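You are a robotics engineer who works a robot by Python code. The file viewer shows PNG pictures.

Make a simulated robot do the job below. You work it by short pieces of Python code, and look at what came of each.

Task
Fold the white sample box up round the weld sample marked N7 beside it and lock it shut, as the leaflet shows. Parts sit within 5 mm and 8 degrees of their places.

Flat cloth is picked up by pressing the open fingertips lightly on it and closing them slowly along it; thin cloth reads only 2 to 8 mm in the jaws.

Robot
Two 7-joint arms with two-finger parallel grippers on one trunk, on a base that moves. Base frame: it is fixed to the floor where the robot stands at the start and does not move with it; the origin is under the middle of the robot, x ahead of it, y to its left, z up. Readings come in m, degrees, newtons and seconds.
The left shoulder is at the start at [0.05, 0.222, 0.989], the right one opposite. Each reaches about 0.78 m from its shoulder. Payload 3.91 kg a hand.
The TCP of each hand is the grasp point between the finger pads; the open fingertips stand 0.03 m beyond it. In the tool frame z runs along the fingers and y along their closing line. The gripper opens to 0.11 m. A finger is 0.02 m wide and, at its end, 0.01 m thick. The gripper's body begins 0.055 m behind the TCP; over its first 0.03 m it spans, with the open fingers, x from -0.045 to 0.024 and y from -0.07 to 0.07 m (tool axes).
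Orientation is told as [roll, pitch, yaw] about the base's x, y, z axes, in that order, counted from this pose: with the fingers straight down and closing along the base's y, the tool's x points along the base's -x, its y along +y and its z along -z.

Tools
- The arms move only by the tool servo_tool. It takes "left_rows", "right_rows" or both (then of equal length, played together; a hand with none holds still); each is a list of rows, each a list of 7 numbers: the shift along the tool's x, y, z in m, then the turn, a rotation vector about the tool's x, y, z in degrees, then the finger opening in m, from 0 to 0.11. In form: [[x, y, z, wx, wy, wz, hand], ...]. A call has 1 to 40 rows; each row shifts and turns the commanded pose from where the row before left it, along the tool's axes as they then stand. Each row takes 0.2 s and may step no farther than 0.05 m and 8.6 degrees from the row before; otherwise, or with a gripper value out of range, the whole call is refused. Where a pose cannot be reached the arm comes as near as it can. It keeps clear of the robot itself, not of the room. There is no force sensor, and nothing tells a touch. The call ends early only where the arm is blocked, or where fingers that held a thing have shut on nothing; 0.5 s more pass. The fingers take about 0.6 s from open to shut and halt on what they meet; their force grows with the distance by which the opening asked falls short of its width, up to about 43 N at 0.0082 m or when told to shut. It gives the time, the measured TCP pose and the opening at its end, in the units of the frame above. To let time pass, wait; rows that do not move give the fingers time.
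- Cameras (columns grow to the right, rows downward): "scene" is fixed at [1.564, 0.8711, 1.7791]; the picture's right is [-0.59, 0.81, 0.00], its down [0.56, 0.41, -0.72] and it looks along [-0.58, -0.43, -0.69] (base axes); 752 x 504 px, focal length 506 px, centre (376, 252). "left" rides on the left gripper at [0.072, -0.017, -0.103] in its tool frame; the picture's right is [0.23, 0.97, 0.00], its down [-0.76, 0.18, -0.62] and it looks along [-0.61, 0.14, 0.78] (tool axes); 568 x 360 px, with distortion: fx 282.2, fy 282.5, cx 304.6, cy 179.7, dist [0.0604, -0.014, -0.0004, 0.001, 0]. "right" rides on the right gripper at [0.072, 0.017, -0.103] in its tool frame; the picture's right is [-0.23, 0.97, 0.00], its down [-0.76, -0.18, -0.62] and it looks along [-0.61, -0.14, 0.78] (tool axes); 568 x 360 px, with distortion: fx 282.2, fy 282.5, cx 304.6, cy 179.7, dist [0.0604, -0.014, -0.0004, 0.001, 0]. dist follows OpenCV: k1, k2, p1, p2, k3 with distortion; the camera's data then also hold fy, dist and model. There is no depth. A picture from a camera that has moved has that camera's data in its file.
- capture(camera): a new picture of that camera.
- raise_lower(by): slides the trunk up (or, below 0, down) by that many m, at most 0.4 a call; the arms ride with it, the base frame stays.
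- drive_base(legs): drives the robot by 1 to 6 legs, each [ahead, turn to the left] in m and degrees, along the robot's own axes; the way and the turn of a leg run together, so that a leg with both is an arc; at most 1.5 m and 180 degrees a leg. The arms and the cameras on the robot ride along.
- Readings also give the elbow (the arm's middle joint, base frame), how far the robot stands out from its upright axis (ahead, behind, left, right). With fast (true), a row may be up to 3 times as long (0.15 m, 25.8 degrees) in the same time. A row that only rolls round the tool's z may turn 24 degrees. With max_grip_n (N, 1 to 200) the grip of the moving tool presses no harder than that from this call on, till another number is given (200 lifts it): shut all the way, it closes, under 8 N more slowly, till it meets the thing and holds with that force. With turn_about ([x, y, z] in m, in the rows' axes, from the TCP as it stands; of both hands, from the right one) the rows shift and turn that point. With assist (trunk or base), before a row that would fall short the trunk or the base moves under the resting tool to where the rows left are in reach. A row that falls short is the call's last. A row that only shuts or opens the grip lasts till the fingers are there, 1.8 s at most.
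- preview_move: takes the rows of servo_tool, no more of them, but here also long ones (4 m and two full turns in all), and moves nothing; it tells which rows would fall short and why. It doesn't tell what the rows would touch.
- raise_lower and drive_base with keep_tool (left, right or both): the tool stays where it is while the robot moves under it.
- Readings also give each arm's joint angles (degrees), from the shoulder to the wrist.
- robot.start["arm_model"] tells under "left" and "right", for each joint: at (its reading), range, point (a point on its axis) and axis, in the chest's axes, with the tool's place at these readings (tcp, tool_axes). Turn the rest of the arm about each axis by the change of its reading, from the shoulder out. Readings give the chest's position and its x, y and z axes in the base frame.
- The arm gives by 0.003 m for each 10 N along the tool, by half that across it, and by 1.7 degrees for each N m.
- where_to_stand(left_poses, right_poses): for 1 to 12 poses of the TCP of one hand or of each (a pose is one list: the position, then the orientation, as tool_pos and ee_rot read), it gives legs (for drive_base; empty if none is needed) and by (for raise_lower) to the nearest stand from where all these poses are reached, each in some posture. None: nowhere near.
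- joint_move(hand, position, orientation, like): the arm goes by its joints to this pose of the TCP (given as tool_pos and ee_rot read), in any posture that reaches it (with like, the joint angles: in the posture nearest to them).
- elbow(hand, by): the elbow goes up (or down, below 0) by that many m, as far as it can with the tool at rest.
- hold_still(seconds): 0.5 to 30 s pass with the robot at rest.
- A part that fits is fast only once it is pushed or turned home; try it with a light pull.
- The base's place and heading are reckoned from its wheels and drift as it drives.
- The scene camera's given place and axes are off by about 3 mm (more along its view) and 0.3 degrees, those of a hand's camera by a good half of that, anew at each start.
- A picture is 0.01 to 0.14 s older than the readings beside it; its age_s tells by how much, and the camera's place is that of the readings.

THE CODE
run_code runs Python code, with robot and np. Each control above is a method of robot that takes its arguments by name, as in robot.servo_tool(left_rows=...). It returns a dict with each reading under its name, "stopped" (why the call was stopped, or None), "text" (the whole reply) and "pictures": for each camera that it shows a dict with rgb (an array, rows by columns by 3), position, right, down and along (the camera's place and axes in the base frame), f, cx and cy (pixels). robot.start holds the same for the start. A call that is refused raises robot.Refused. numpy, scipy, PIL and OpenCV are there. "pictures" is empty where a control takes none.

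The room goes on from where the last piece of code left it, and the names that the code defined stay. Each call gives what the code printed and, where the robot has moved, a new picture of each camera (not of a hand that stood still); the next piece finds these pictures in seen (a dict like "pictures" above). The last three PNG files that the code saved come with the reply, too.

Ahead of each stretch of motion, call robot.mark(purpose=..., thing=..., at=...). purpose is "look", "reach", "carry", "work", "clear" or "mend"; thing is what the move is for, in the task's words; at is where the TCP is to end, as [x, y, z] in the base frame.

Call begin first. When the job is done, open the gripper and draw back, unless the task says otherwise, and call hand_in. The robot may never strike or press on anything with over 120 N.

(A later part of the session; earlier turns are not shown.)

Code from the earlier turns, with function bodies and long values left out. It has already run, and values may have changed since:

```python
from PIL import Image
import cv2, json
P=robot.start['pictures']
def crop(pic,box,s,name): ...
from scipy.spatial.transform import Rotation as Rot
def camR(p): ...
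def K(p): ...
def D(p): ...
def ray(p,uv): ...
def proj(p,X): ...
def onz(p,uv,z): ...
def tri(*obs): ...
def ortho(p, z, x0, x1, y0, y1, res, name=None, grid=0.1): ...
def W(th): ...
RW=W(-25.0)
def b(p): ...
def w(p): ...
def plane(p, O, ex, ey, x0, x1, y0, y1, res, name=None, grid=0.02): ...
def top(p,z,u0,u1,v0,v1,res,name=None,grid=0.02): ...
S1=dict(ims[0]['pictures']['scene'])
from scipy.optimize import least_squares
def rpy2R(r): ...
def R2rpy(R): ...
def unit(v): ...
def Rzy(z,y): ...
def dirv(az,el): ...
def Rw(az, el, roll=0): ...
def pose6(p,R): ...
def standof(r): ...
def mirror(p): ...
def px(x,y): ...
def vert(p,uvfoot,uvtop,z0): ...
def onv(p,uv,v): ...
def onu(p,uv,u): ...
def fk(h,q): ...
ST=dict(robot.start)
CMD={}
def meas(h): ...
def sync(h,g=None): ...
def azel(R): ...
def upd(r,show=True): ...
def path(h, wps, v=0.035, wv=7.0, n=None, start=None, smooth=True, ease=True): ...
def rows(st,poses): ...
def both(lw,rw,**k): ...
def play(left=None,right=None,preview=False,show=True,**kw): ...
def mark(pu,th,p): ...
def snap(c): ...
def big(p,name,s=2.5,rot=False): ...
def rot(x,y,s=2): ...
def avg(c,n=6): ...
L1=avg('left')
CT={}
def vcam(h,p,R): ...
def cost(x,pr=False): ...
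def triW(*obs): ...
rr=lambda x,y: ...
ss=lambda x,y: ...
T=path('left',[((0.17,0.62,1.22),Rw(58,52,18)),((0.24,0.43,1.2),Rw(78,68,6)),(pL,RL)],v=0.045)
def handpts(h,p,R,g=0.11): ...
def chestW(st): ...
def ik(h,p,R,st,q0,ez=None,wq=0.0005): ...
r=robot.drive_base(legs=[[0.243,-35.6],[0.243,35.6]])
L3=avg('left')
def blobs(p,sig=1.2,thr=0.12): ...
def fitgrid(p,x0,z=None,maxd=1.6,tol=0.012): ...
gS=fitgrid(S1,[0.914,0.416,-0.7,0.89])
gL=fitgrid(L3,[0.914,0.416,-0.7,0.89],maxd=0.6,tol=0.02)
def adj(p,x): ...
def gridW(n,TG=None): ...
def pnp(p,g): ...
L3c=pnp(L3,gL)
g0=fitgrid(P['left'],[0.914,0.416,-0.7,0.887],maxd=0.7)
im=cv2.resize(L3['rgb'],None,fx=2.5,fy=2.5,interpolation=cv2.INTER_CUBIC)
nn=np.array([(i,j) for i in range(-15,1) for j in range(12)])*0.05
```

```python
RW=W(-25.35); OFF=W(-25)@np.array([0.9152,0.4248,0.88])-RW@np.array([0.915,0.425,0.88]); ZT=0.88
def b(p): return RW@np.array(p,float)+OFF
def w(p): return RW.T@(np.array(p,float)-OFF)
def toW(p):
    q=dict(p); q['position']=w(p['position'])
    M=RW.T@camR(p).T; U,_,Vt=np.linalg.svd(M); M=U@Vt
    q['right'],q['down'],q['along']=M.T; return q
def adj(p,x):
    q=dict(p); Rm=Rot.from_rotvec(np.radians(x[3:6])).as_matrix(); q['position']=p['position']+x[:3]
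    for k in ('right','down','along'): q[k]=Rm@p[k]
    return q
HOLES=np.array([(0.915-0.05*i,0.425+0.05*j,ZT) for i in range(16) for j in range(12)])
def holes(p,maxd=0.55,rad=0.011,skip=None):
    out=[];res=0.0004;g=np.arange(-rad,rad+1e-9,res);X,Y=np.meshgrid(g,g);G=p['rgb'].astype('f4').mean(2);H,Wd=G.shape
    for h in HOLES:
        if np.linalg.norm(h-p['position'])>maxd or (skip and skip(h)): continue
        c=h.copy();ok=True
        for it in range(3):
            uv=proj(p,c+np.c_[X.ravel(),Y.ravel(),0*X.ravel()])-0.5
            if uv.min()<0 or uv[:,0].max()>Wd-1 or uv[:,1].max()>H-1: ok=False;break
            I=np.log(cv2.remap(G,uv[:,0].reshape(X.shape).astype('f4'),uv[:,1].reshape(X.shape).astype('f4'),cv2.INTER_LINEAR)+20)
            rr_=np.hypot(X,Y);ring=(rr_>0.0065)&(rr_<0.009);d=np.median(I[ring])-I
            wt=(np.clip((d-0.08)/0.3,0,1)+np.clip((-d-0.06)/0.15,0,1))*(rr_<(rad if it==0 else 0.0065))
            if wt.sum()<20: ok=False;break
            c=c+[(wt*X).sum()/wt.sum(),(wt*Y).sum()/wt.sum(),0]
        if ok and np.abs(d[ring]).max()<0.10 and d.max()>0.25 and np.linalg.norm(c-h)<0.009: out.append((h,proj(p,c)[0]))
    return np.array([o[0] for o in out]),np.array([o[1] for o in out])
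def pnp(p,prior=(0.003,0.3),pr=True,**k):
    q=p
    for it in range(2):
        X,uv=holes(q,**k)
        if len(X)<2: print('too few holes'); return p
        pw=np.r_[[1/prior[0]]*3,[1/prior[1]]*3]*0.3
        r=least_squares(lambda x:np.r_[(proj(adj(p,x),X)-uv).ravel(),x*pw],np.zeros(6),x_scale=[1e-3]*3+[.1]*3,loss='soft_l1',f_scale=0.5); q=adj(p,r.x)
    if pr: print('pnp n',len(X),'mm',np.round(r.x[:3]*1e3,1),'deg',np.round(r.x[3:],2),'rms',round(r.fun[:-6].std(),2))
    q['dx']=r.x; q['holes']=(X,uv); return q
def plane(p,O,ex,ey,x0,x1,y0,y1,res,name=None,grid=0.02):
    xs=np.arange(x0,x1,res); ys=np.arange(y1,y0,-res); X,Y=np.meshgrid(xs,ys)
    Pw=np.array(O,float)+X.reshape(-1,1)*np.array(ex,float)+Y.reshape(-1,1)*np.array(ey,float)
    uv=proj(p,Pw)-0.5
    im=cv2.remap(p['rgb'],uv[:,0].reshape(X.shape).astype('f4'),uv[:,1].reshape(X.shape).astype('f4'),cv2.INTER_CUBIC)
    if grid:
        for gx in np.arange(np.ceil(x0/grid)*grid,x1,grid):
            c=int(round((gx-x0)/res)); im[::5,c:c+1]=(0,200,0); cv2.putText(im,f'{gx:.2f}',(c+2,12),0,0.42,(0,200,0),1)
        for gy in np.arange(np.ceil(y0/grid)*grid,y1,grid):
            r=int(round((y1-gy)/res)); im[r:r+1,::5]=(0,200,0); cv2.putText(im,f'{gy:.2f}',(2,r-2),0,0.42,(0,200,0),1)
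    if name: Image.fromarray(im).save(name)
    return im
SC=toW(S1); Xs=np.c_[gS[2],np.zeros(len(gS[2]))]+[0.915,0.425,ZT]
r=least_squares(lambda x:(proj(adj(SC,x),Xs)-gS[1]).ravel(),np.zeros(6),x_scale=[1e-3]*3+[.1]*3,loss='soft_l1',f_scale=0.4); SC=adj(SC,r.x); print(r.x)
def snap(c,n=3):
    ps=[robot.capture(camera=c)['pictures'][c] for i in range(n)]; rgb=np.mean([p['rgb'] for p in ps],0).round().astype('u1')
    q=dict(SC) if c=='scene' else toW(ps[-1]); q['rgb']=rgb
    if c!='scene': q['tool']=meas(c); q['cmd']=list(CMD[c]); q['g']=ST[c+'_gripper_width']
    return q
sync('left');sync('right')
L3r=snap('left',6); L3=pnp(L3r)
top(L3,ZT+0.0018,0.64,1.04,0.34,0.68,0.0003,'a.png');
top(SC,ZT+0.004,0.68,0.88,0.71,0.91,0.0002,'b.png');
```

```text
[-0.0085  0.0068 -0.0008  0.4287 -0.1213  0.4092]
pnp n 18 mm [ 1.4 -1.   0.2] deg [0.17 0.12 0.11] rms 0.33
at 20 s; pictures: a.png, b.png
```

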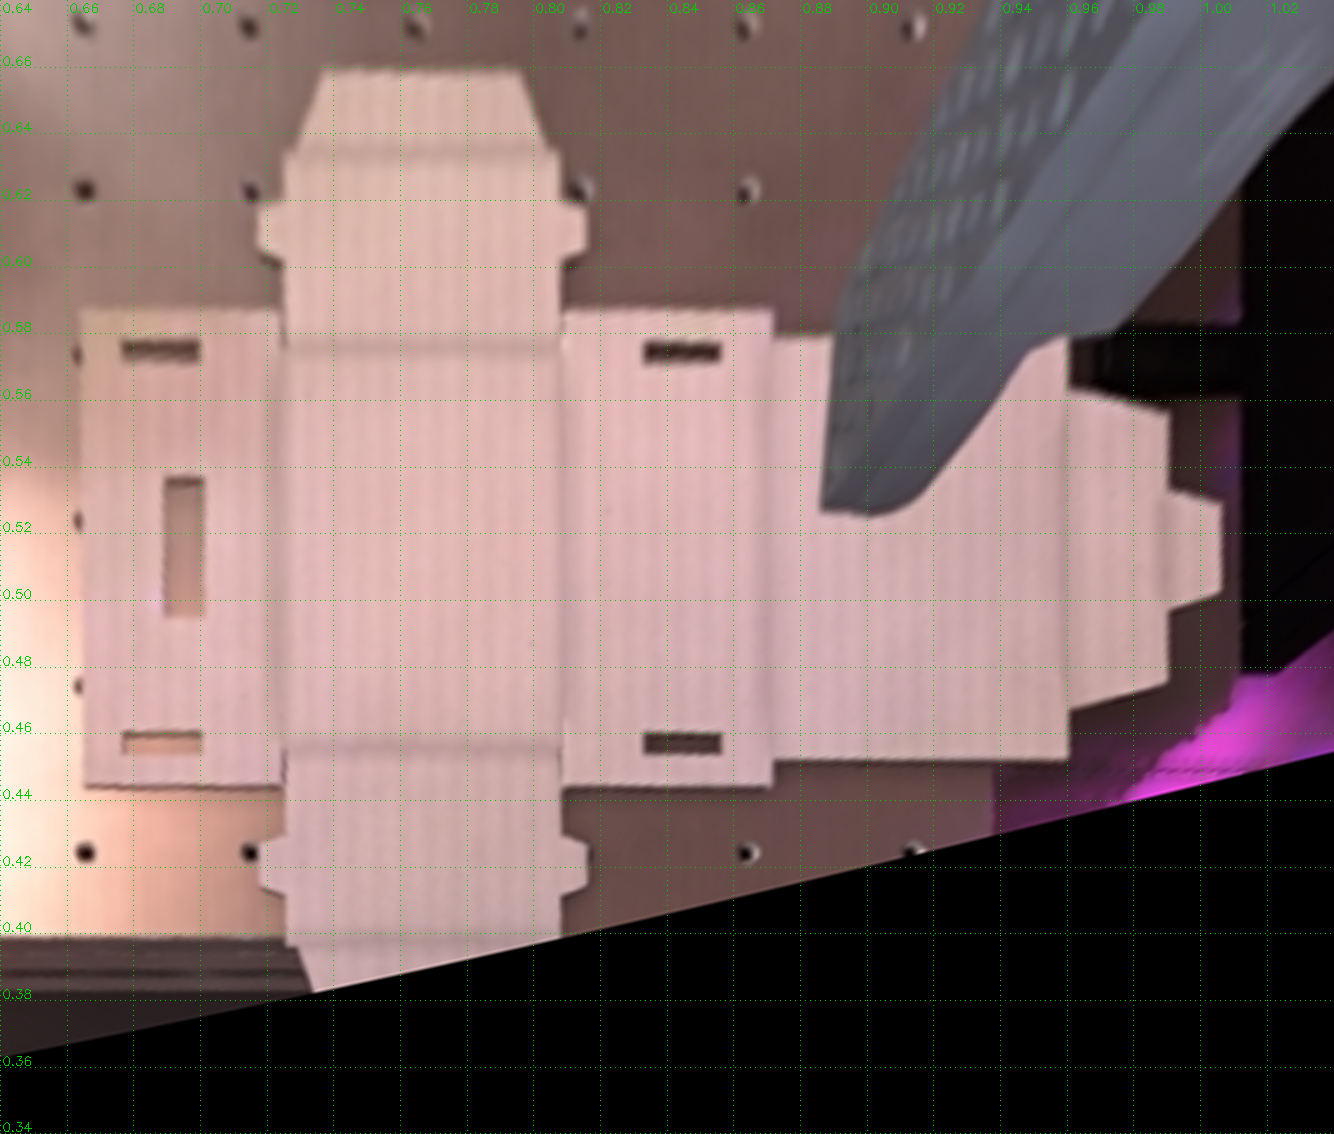

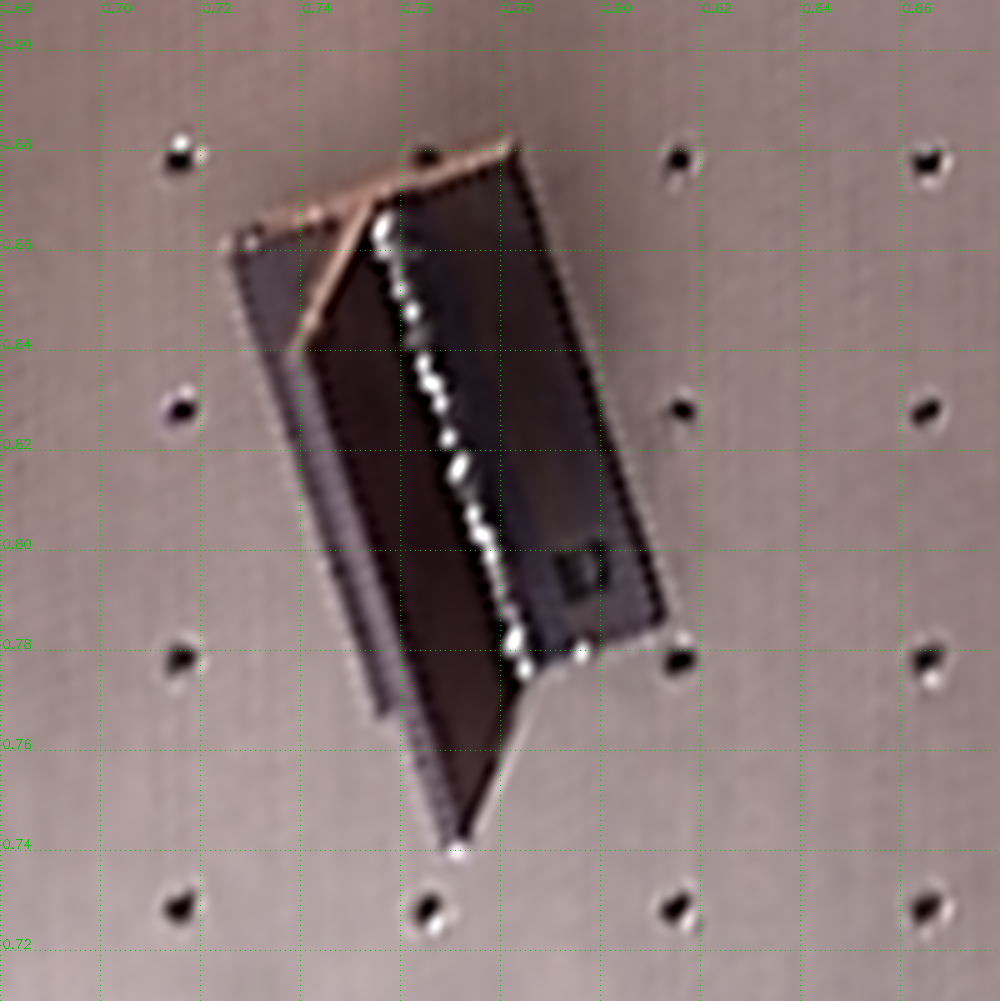

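```python
Rg=Rw(107.8,52); pg=np.array([0.7755,0.8062,0.926]); pre=pg-Rg[:,2]*0.065
mark('reach','weld sample N7',pre)
T=path('left',[((0.785,0.62,1.07),Rw(102,62),0.06),(pre,Rg,0.05)],v=0.045)
r=play(left=T,preview=True)
if 'every row is in reach' in r['text']:
    play(left=T)
    L4r=snap('left',6); L4=pnp(L4r); big(L4,'a.png',2.5,True); top(L4,ZT+0.004,0.68,0.88,0.71,0.91,0.0002,'b.png');
```

```text
11 rows: every row is in reach
t 22.3 stopped: None chest z 1.1389
left W [0.7881 0.7693 0.9769] [107.9  52.2   0.1] g 0.051 err mm [ 0.4  1.2 -0.3] deg [-0.2  0.   0. ] q [ 102.   41. -121.   49.   74.  -79.   95.] elb [0.57 0.54 1.18]
right W [0.9026 0.1148 1.2305] [23.6 38.  -0.1] g 0.11 err mm [0.  0.  0.1] deg [0. 0. 0.] q [135.  41. -92. 121. -98.  87. -99.] elb [ 0.83 -0.22  1.31]
pnp n 19 mm [-0.5 -0.3  1. ] deg [0.08 0.04 0.19] rms 0.4
at 22 s; pictures: scene, left, a.png, b.png
```

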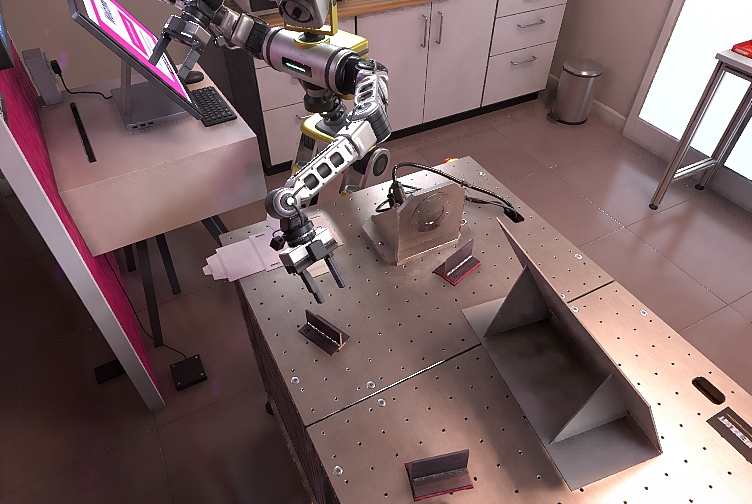

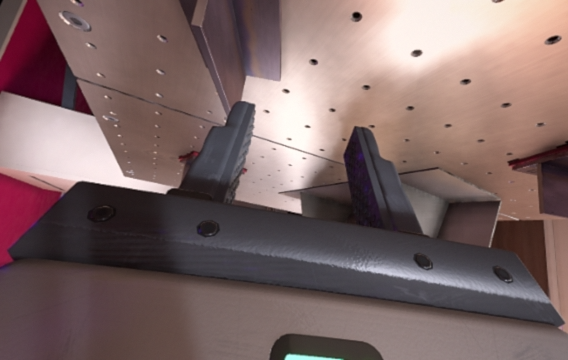

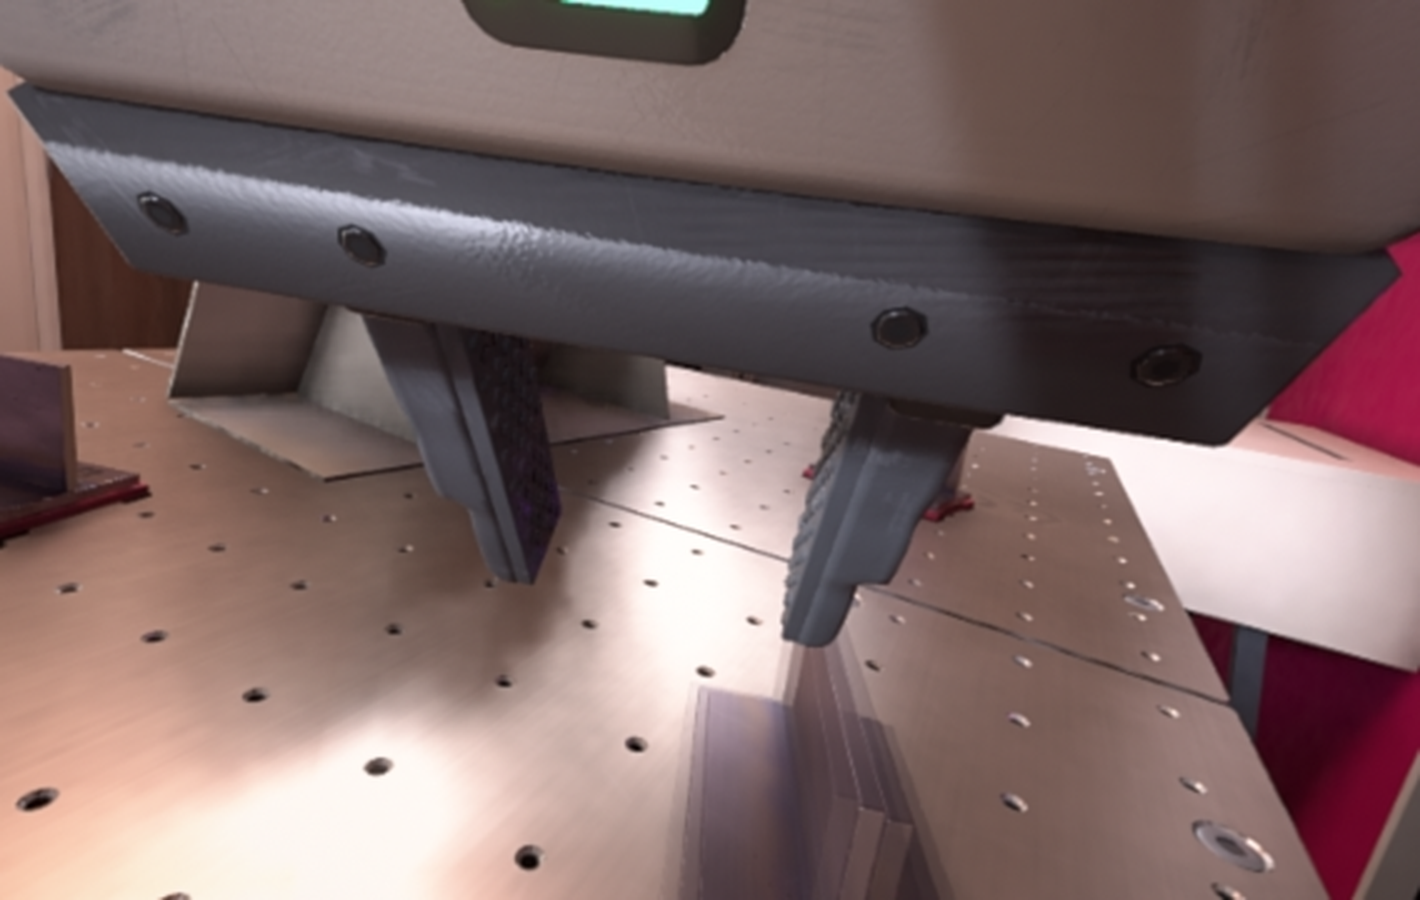

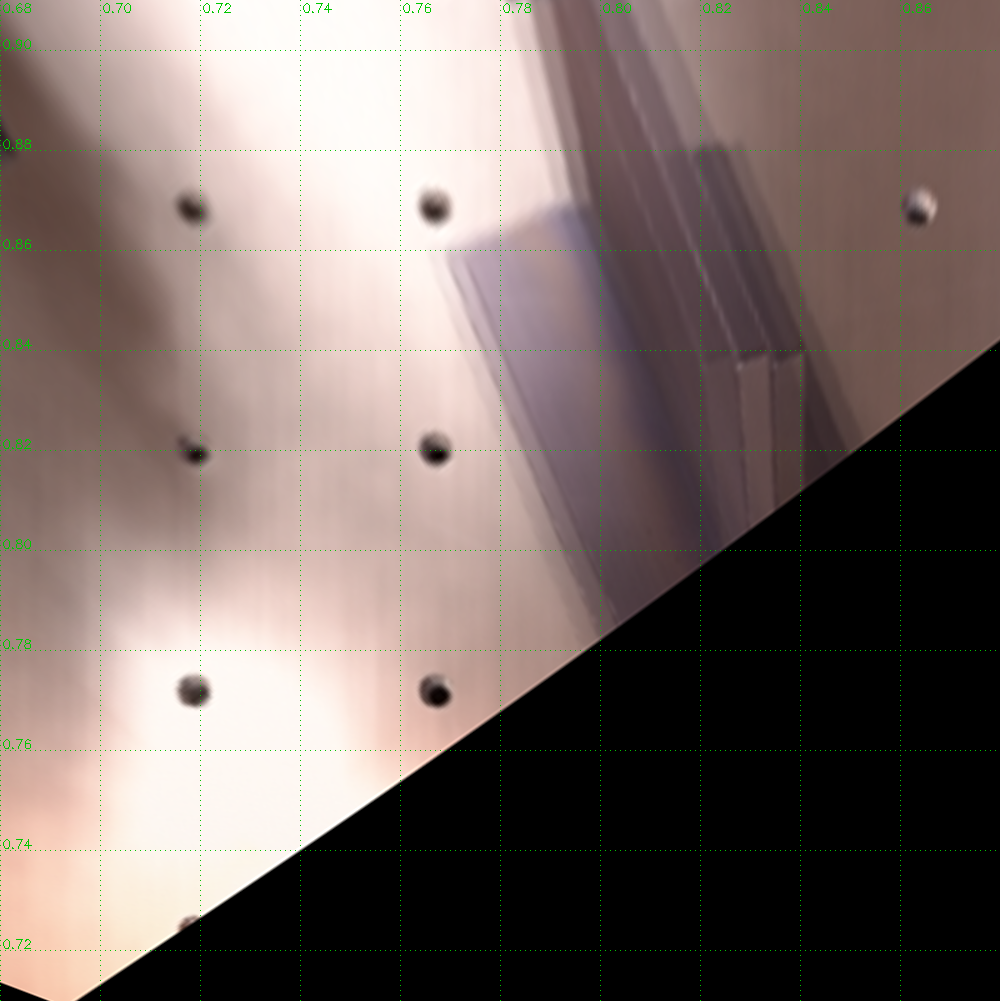

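```python
a1=snap('left',1); L5r=snap('left',4); print('change',np.abs(cv2.GaussianBlur(a1['rgb'].astype('f4')-L5r['rgb'],(0,0),1.5)).max())
L5=pnp(L5r); S=snap('scene',4)
top(L5,ZT+0.004,0.72,0.92,0.73,0.93,0.0002,'a.png'); top(S,ZT+0.004,0.72,0.92,0.73,0.93,0.0002,'b.png'); big(L5,'c.png',2,True)
```

```text
change 13.773831
pnp n 23 mm [-0.1 -0.3  1.3] deg [ 0.06 -0.    0.23] rms 0.32
at 22 s; pictures: a.png, b.png, c.png
```

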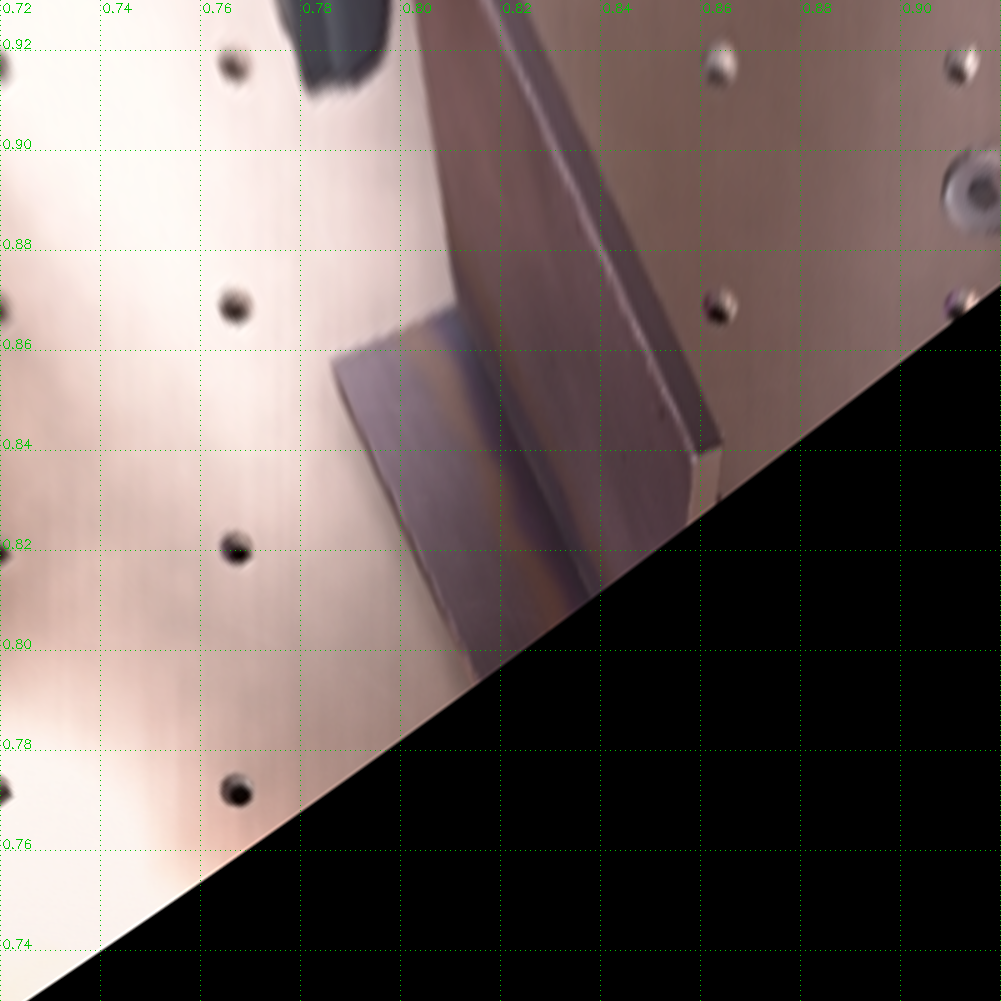

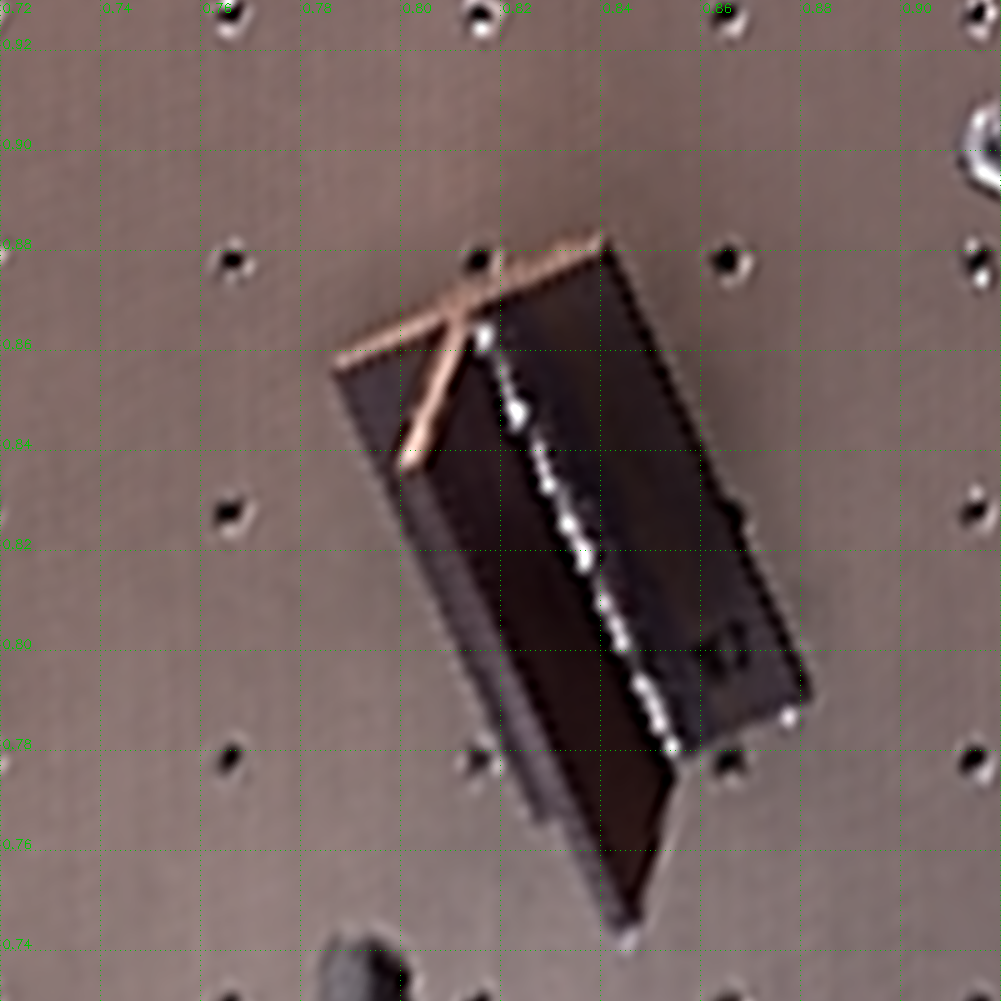

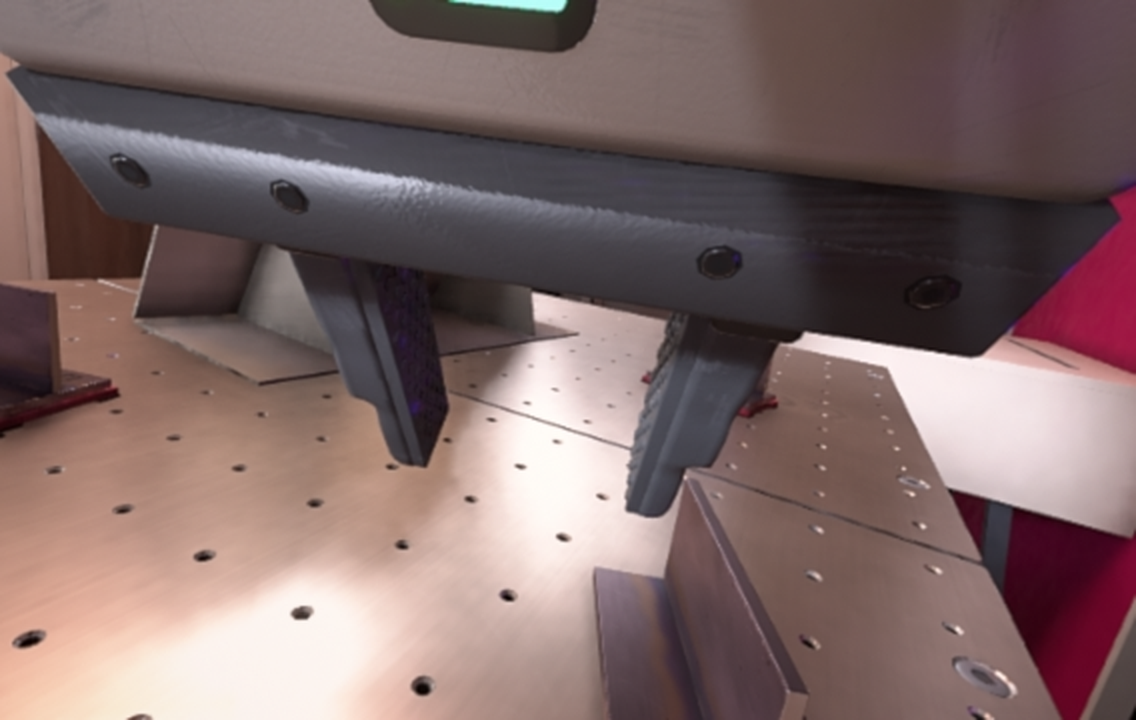

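```python
for h in ('left','right'): CT[h]=(np.array([0.072,-0.017 if h=='left' else 0.017,-0.103]),CT[h][1])
def vcam(h,p,R):
    q=dict(P[h]); q['position']=np.array(p)+R@CT[h][0]; q['right'],q['down'],q['along']=CT[h][1]@R.T; return q
cS=np.array([0.8344,0.8234,0.926]); dS=dirv(114.1,0)
for el,back,up in [(58,0.07,0.04),(60,0.075,0.035),(56,0.085,0.03)]:
    print(el,back,up,proj(vcam('left',cS-dS*back+[0,0,up],Rw(114.1,el)),[[0.864,0.799,0.884],[0.8275,0.7655,0.884]]))
mark('mend','weld sample N7',CMD['left'][0])
r=robot.drive_base(legs=[[0,-21]],keep_tool='left'); upd(r); sync('left');sync('right'); print(ST['robot x, y, heading'],w(ST['chest position']))
```

```text
58 0.07 0.04 [[284.4633  64.6715]
 [362.0829  64.8297]]
60 0.075 0.035 [[281.6392  80.5289]
 [356.8808  80.7498]]
56 0.085 0.03 [[280.4378  87.2614]
 [353.8805  89.1848]]
t 26.2 stopped: None chest z 1.1392
left W [0.7824 0.7717 0.9777] [108.   52.   -0.4] g 0.051 err mm [-5.3  3.6  0.5] deg [ 0.1 -0.2  0.5] q [ 116.   83. -123.   74.   57.  -89.   97.] elb [0.54 0.58 1.15]
right W [ 0.8943 -0.0407  1.2313] [ 2.9 38.1 -0. ] g 0.11 err mm [  -8.3 -155.5    0.9] deg [  0.    0.1 -20.8] q [135.  40. -92. 122. -98.  88. -99.] elb [ 0.71 -0.33  1.31]
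[0.4461, -0.1455, -21.8] [0.4696 0.0557 1.1392]
at 26 s; pictures: scene, right, left
```

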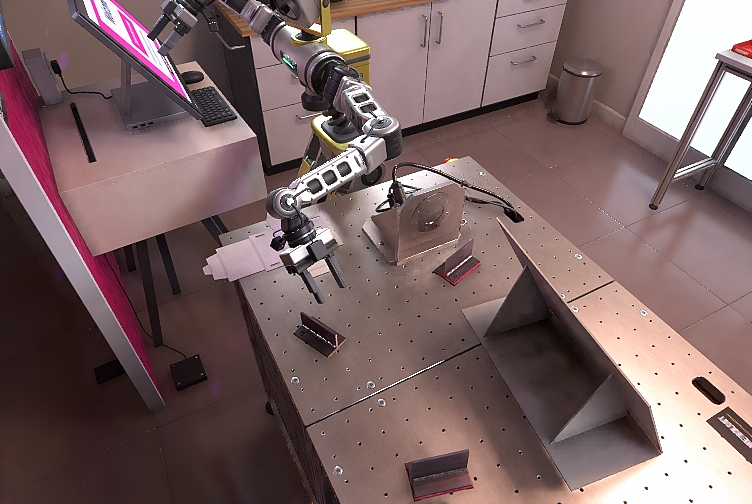

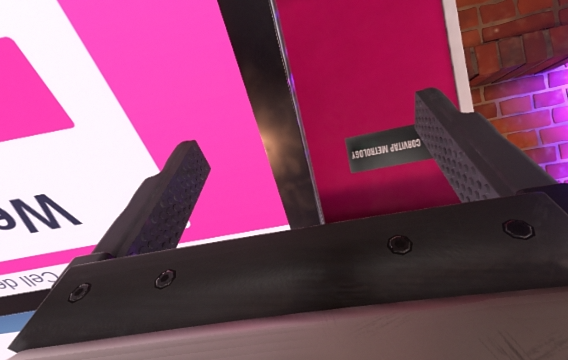

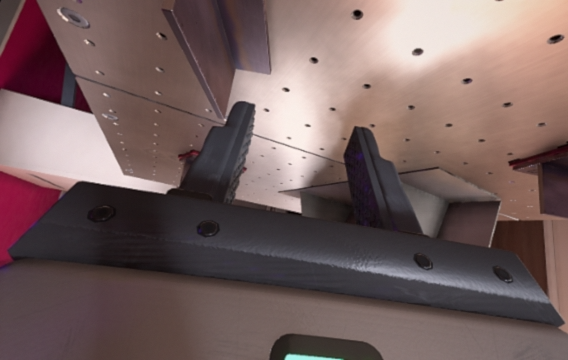

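```python
def recal(raw,fit,keep=np.array([0,0,0,0,0,0.15])):
    # shift the table frame so that the camera as read agrees with the camera as solved (plane motion only)
    global RW,OFF
    dx=fit['dx']-keep; c=raw['position']; M=W(dx[5]); t=c+np.r_[dx[:2],0]-M@c
    for h in CMD: CMD[h][0]=M@CMD[h][0]+t; CMD[h][1]=M@CMD[h][1]
    RW=RW@M.T; OFF=OFF-RW@t
Lr=snap('left'); L=pnp(Lr,prior=(0.01,0.5)); recal(Lr,L)
print('connector',tri((SC,(350+325/7,150+240/7)),(toW(L1),rot(500,615))))
o,d=ray(SC,(350+330/7,150+105/7)); print([np.round(o+d*(v-o[1])/d[1],3) for v in (0.56,0.58,0.6,0.62)])
print([np.round(proj(L3,o+d*(v-o[1])/d[1])) for v in (0.54,0.56,0.58,0.6,0.62)])
Rg=Rw(114.1,52); pg=cS-dS*0.018; pre=cS-dS*0.062+[0,0,0.043]
T=path('left',[(pre,Rw(114.1,56),0.05)],v=0.035)
play(left=T+path('left',[(pg,Rg)],start=T[-1]),preview=True)
mark('reach','weld sample N7',pre)
play(left=T)
L6r=snap('left',4); L6=pnp(L6r); big(L6,'a.png',2.5,True); top(L6,ZT+0.004,0.76,0.92,0.74,0.90,0.00016,'b.png');
```

```text
pnp n 22 mm [ 3.7 -2.5  1.7] deg [ 0.05  0.   -0.32] rms 0.33
connector (array([0.5305, 0.6196, 1.0483]), [array([1.2, 0.2]), array([-1.8, -0.1])])
[array([0.498, 0.56 , 1.057]), array([0.51 , 0.58 , 1.073]), array([0.522, 0.6  , 1.089]), array([0.534, 0.62 , 1.105])]
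[array([[497., 242.]]), array([[482., 261.]]), array([[466., 278.]]), array([[451., 296.]]), array([[437., 313.]])]
7 rows: every row is in reach
t 27.6 stopped: None chest z 1.1392
left W [0.8597 0.7672 0.9699] [114.   56.2   0. ] g 0.051 err mm [0.  0.4 0.9] deg [-0.2 -0.1 -0.1] q [ 103.   62. -120.   45.   73.  -84.   96.] elb [0.65 0.54 1.16]
right W [ 0.8921 -0.0441  1.2315] [ 2.4 38.   0. ] g 0.11 err mm [-0.2 -0.4  0.2] deg [ 0.  -0.1  0. ] q [135.  41. -92. 122. -98.  88. -99.] elb [ 0.71 -0.34  1.31]
pnp n 22 mm [ 0.7 -2.1  2.6] deg [0.03 0.02 0.09] rms 0.29
at 28 s; pictures: scene, left, a.png, b.png
```

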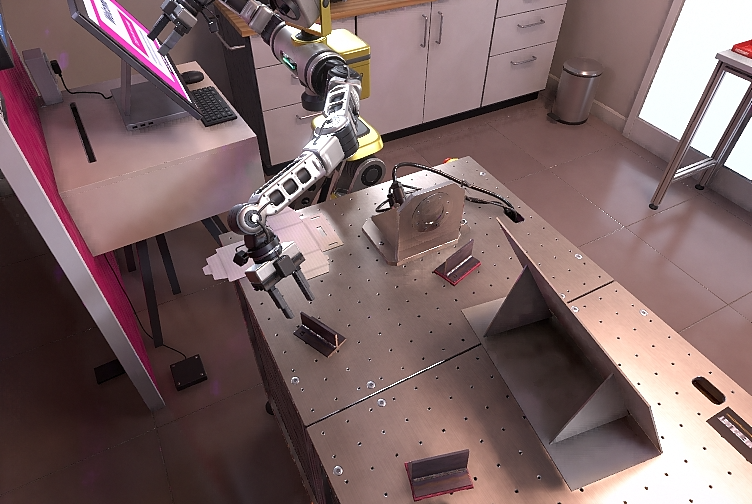

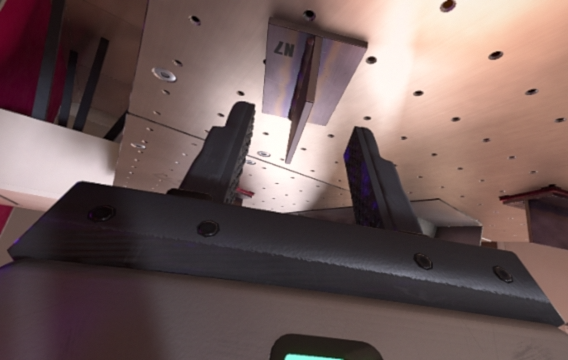

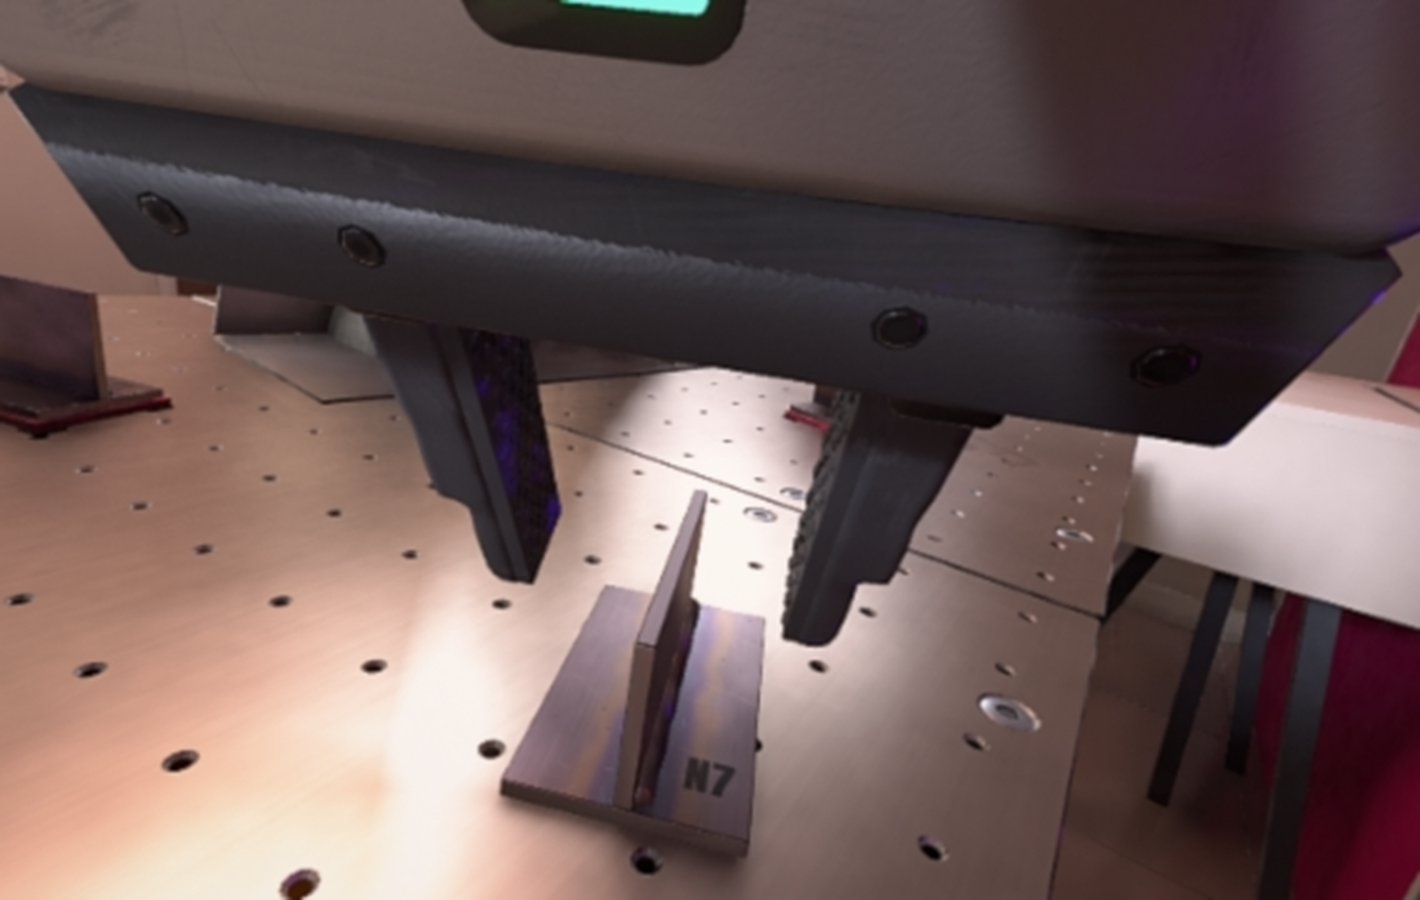

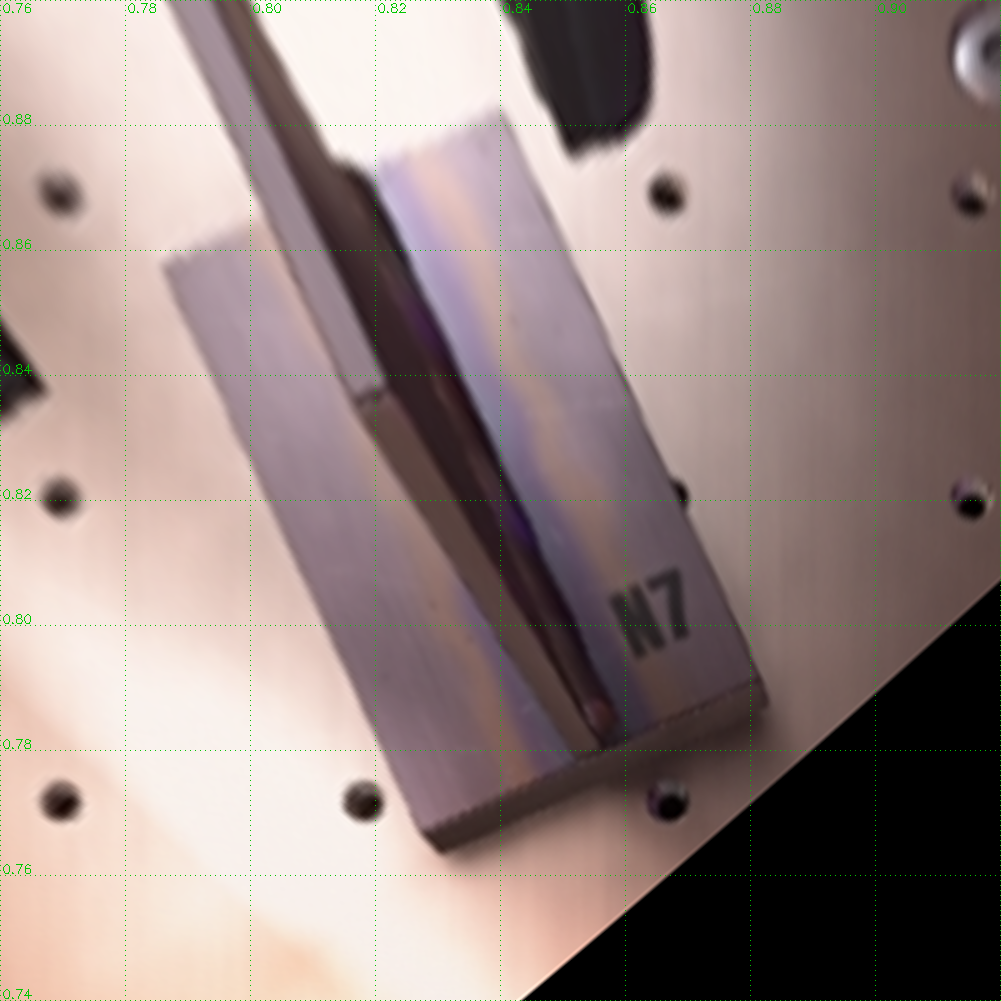

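```python
cS=np.array([0.8336,0.8247,0.924]); dS=dirv(114.5,0); Rg=Rw(114.5,54); pg=cS-dS*0.014
mark('reach','weld sample N7',pg)
T=path('left',[(pg,Rg,0.03)],v=0.028); T+=[[pg,Rg,0.0]]
play(left=T)
L7r=snap('left',2); L7=pnp(L7r); big(L7,'a.png',2,True)
def stand():
    c=w(ST['chest position']); ax=RW.T@np.array(ST['chest axes'][0]); return (c[0],c[1],np.degrees(np.arctan2(ax[1],ax[0])),c[2])
def predict(h,T,st=None,q=None,every=2):
    st=st or stand(); q=np.array(ST[h+'_joint angles']) if q is None else q
    for i,(p,R,g) in enumerate(T):
        q,e,pts=ik(h,p,R,st,q,wq=0.01)
        if i%every==0 or i==len(T)-1: print(i,np.round(p,3),np.round(q),round(e,3),'elb',np.round(pts[3],2),'wrist',np.round(pts[5],2))
    return q
Tc=path('left',[(pg+[0,-0.02,0.04],None),((0.79,0.62,0.985),Rw(98,54)),((0.767,0.502,0.95),Rw(90,54))],v=0.04)
print(stand()); predict('left',Tc);
```

```text
t 29.2 stopped: None chest z 1.1392
left W [0.8395 0.8116 0.9245] [114.1  54.2  -0.1] g 0.0047 err mm [ 0.1 -0.4  0.5] deg [-0.1 -0.2 -0.3] q [  91.   60. -118.   30.   77.  -74.   89.] elb [0.66 0.53 1.13]
right W [ 0.8923 -0.0441  1.2313] [ 2.3 38.2  0. ] g 0.11 err mm [-0.  -0.4  0. ] deg [-0.   0.1 -0.1] q [135.  41. -92. 122. -98.  88. -99.] elb [ 0.71 -0.34  1.31]
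pnp n 19 mm [-0.  -1.1  0.8] deg [ 0.06 -0.09  0.03] rms 0.55
(np.float64(0.46857595824429693), np.float64(0.056208197342203836), np.float64(2.6655356294199746), np.float64(1.1392))
0 [0.839 0.804 0.948] [  97.   62. -118.   38.   73.  -78.   92.] 0.0 elb [0.65 0.54 1.15] wrist [0.89 0.7  1.1 ]
2 [0.831 0.75  0.975] [ 109.   74. -118.   66.   63.  -88.  100.] 0.0 elb [0.59 0.57 1.16] wrist [0.87 0.64 1.13]
4 [0.804 0.669 0.984] [ 114.   85. -116.   95.   58.  -99.  108.] 0.0 elb [0.54 0.58 1.15] wrist [0.83 0.56 1.14]
6 [0.784 0.592 0.982] [ 114.   88. -116.  115.   58. -106.  116.] 0.0 elb [0.52 0.58 1.14] wrist [0.8  0.48 1.14]
8 [0.77  0.518 0.958] [ 111.   84. -118.  128.   60. -107.  129.] 0.0 elb [0.54 0.58 1.15] wrist [0.77 0.41 1.11]
9 [0.767 0.502 0.95 ] [ 110.   83. -119.  130.   60. -107.  133.] 0.0 elb [0.55 0.58 1.15] wrist [0.77 0.39 1.1 ]
at 29 s; pictures: scene, left, a.png
```

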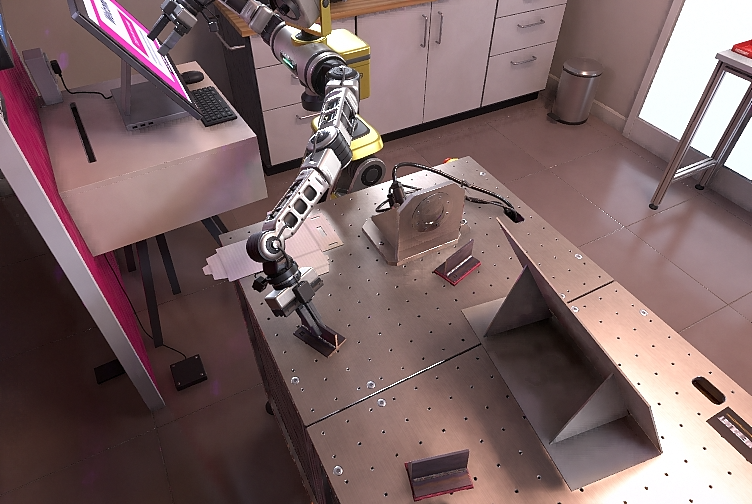

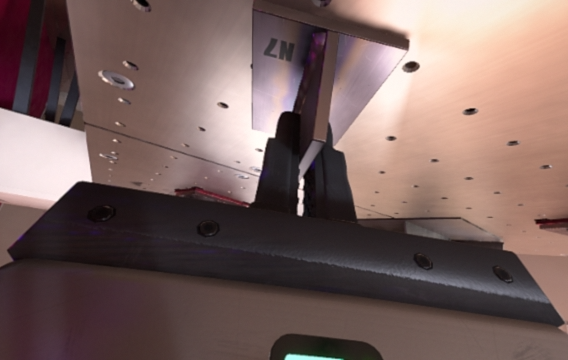

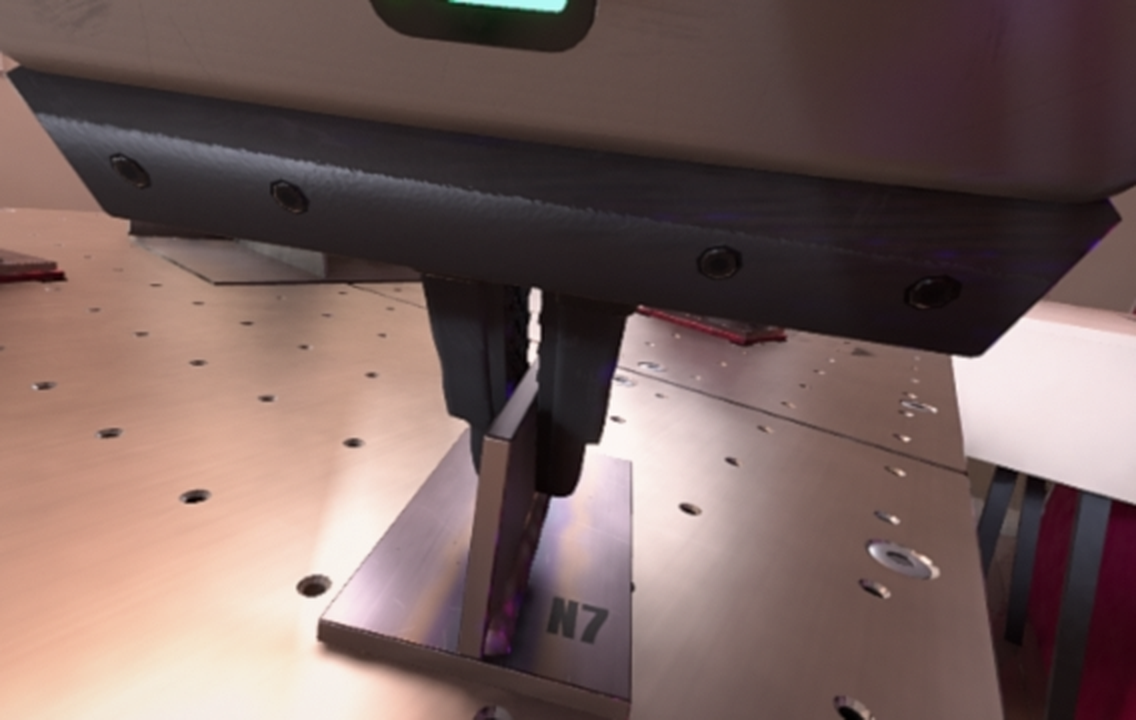

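```python
mark('carry','weld sample N7',(0.767,0.502,0.926))
upd(robot.raise_lower(by=0.04),False); sync('left');sync('right')
CMD['left'][2]=0.0
play(left=path('left',[((0.775,0.58,0.965),Rw(92,54))],v=0.04))
r=robot.drive_base(legs=[[0,45]],keep_tool='left'); upd(r); sync('left');sync('right'); print(stand())
Lr=snap('left'); L=pnp(Lr,prior=(0.01,0.7)); big(L,'a.png',2,True); top(L,ZT,0.6,0.95,0.5,0.85,0.0004,'b.png',0.025);
```

```text
t 32.4 stopped: None chest z 1.1783
left W [0.7767 0.5789 0.9638] [92.3 53.7 -0.1] g 0.0044 err mm [ 1.7 -1.1 -1.2] deg [ 0.3 -0.1  0.4] q [ 106.   88. -119.  118.   53.  -97.  121.] elb [0.52 0.58 1.18]
right W [ 0.894  -0.0423  1.2701] [ 2.3 38.2  0. ] g 0.11 err mm [-0.  -0.4  0.2] deg [0. 0. 0.] q [135.  40. -91. 121. -98.  88. -99.] elb [ 0.71 -0.33  1.35]
t 38.4 stopped: stopped in leg 1: the robot was blocked; the commanded pose is now the measured one chest z 1.1775
left W [0.7631 0.5857 0.9639] [93.8 53.9  0.1] g 0.0044 err mm [-11.9   5.7  -1.1] deg [0.1 0.1 1.6] q [ 100.   47. -115.   98.   62.  -89.  121.] elb [0.51 0.56 1.21]
right W [0.8933 0.1552 1.271 ] [28.5 38.2 -0.2] g 0.11 err mm [ -0.8 197.1   1.1] deg [-0.1 -0.  26.3] q [134.  38. -91. 120. -98.  87. -99.] elb [ 0.85 -0.19  1.35]
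(np.float64(0.46747809691881276), np.float64(0.05691154683570339), np.float64(27.026343307325924), np.float64(1.1775))
pnp n 8 mm [-5.4  2.5  0.1] deg [ 0.05 -0.1   0.4 ] rms 0.35
at 38 s; pictures: scene, right, left, a.png, b.png
```

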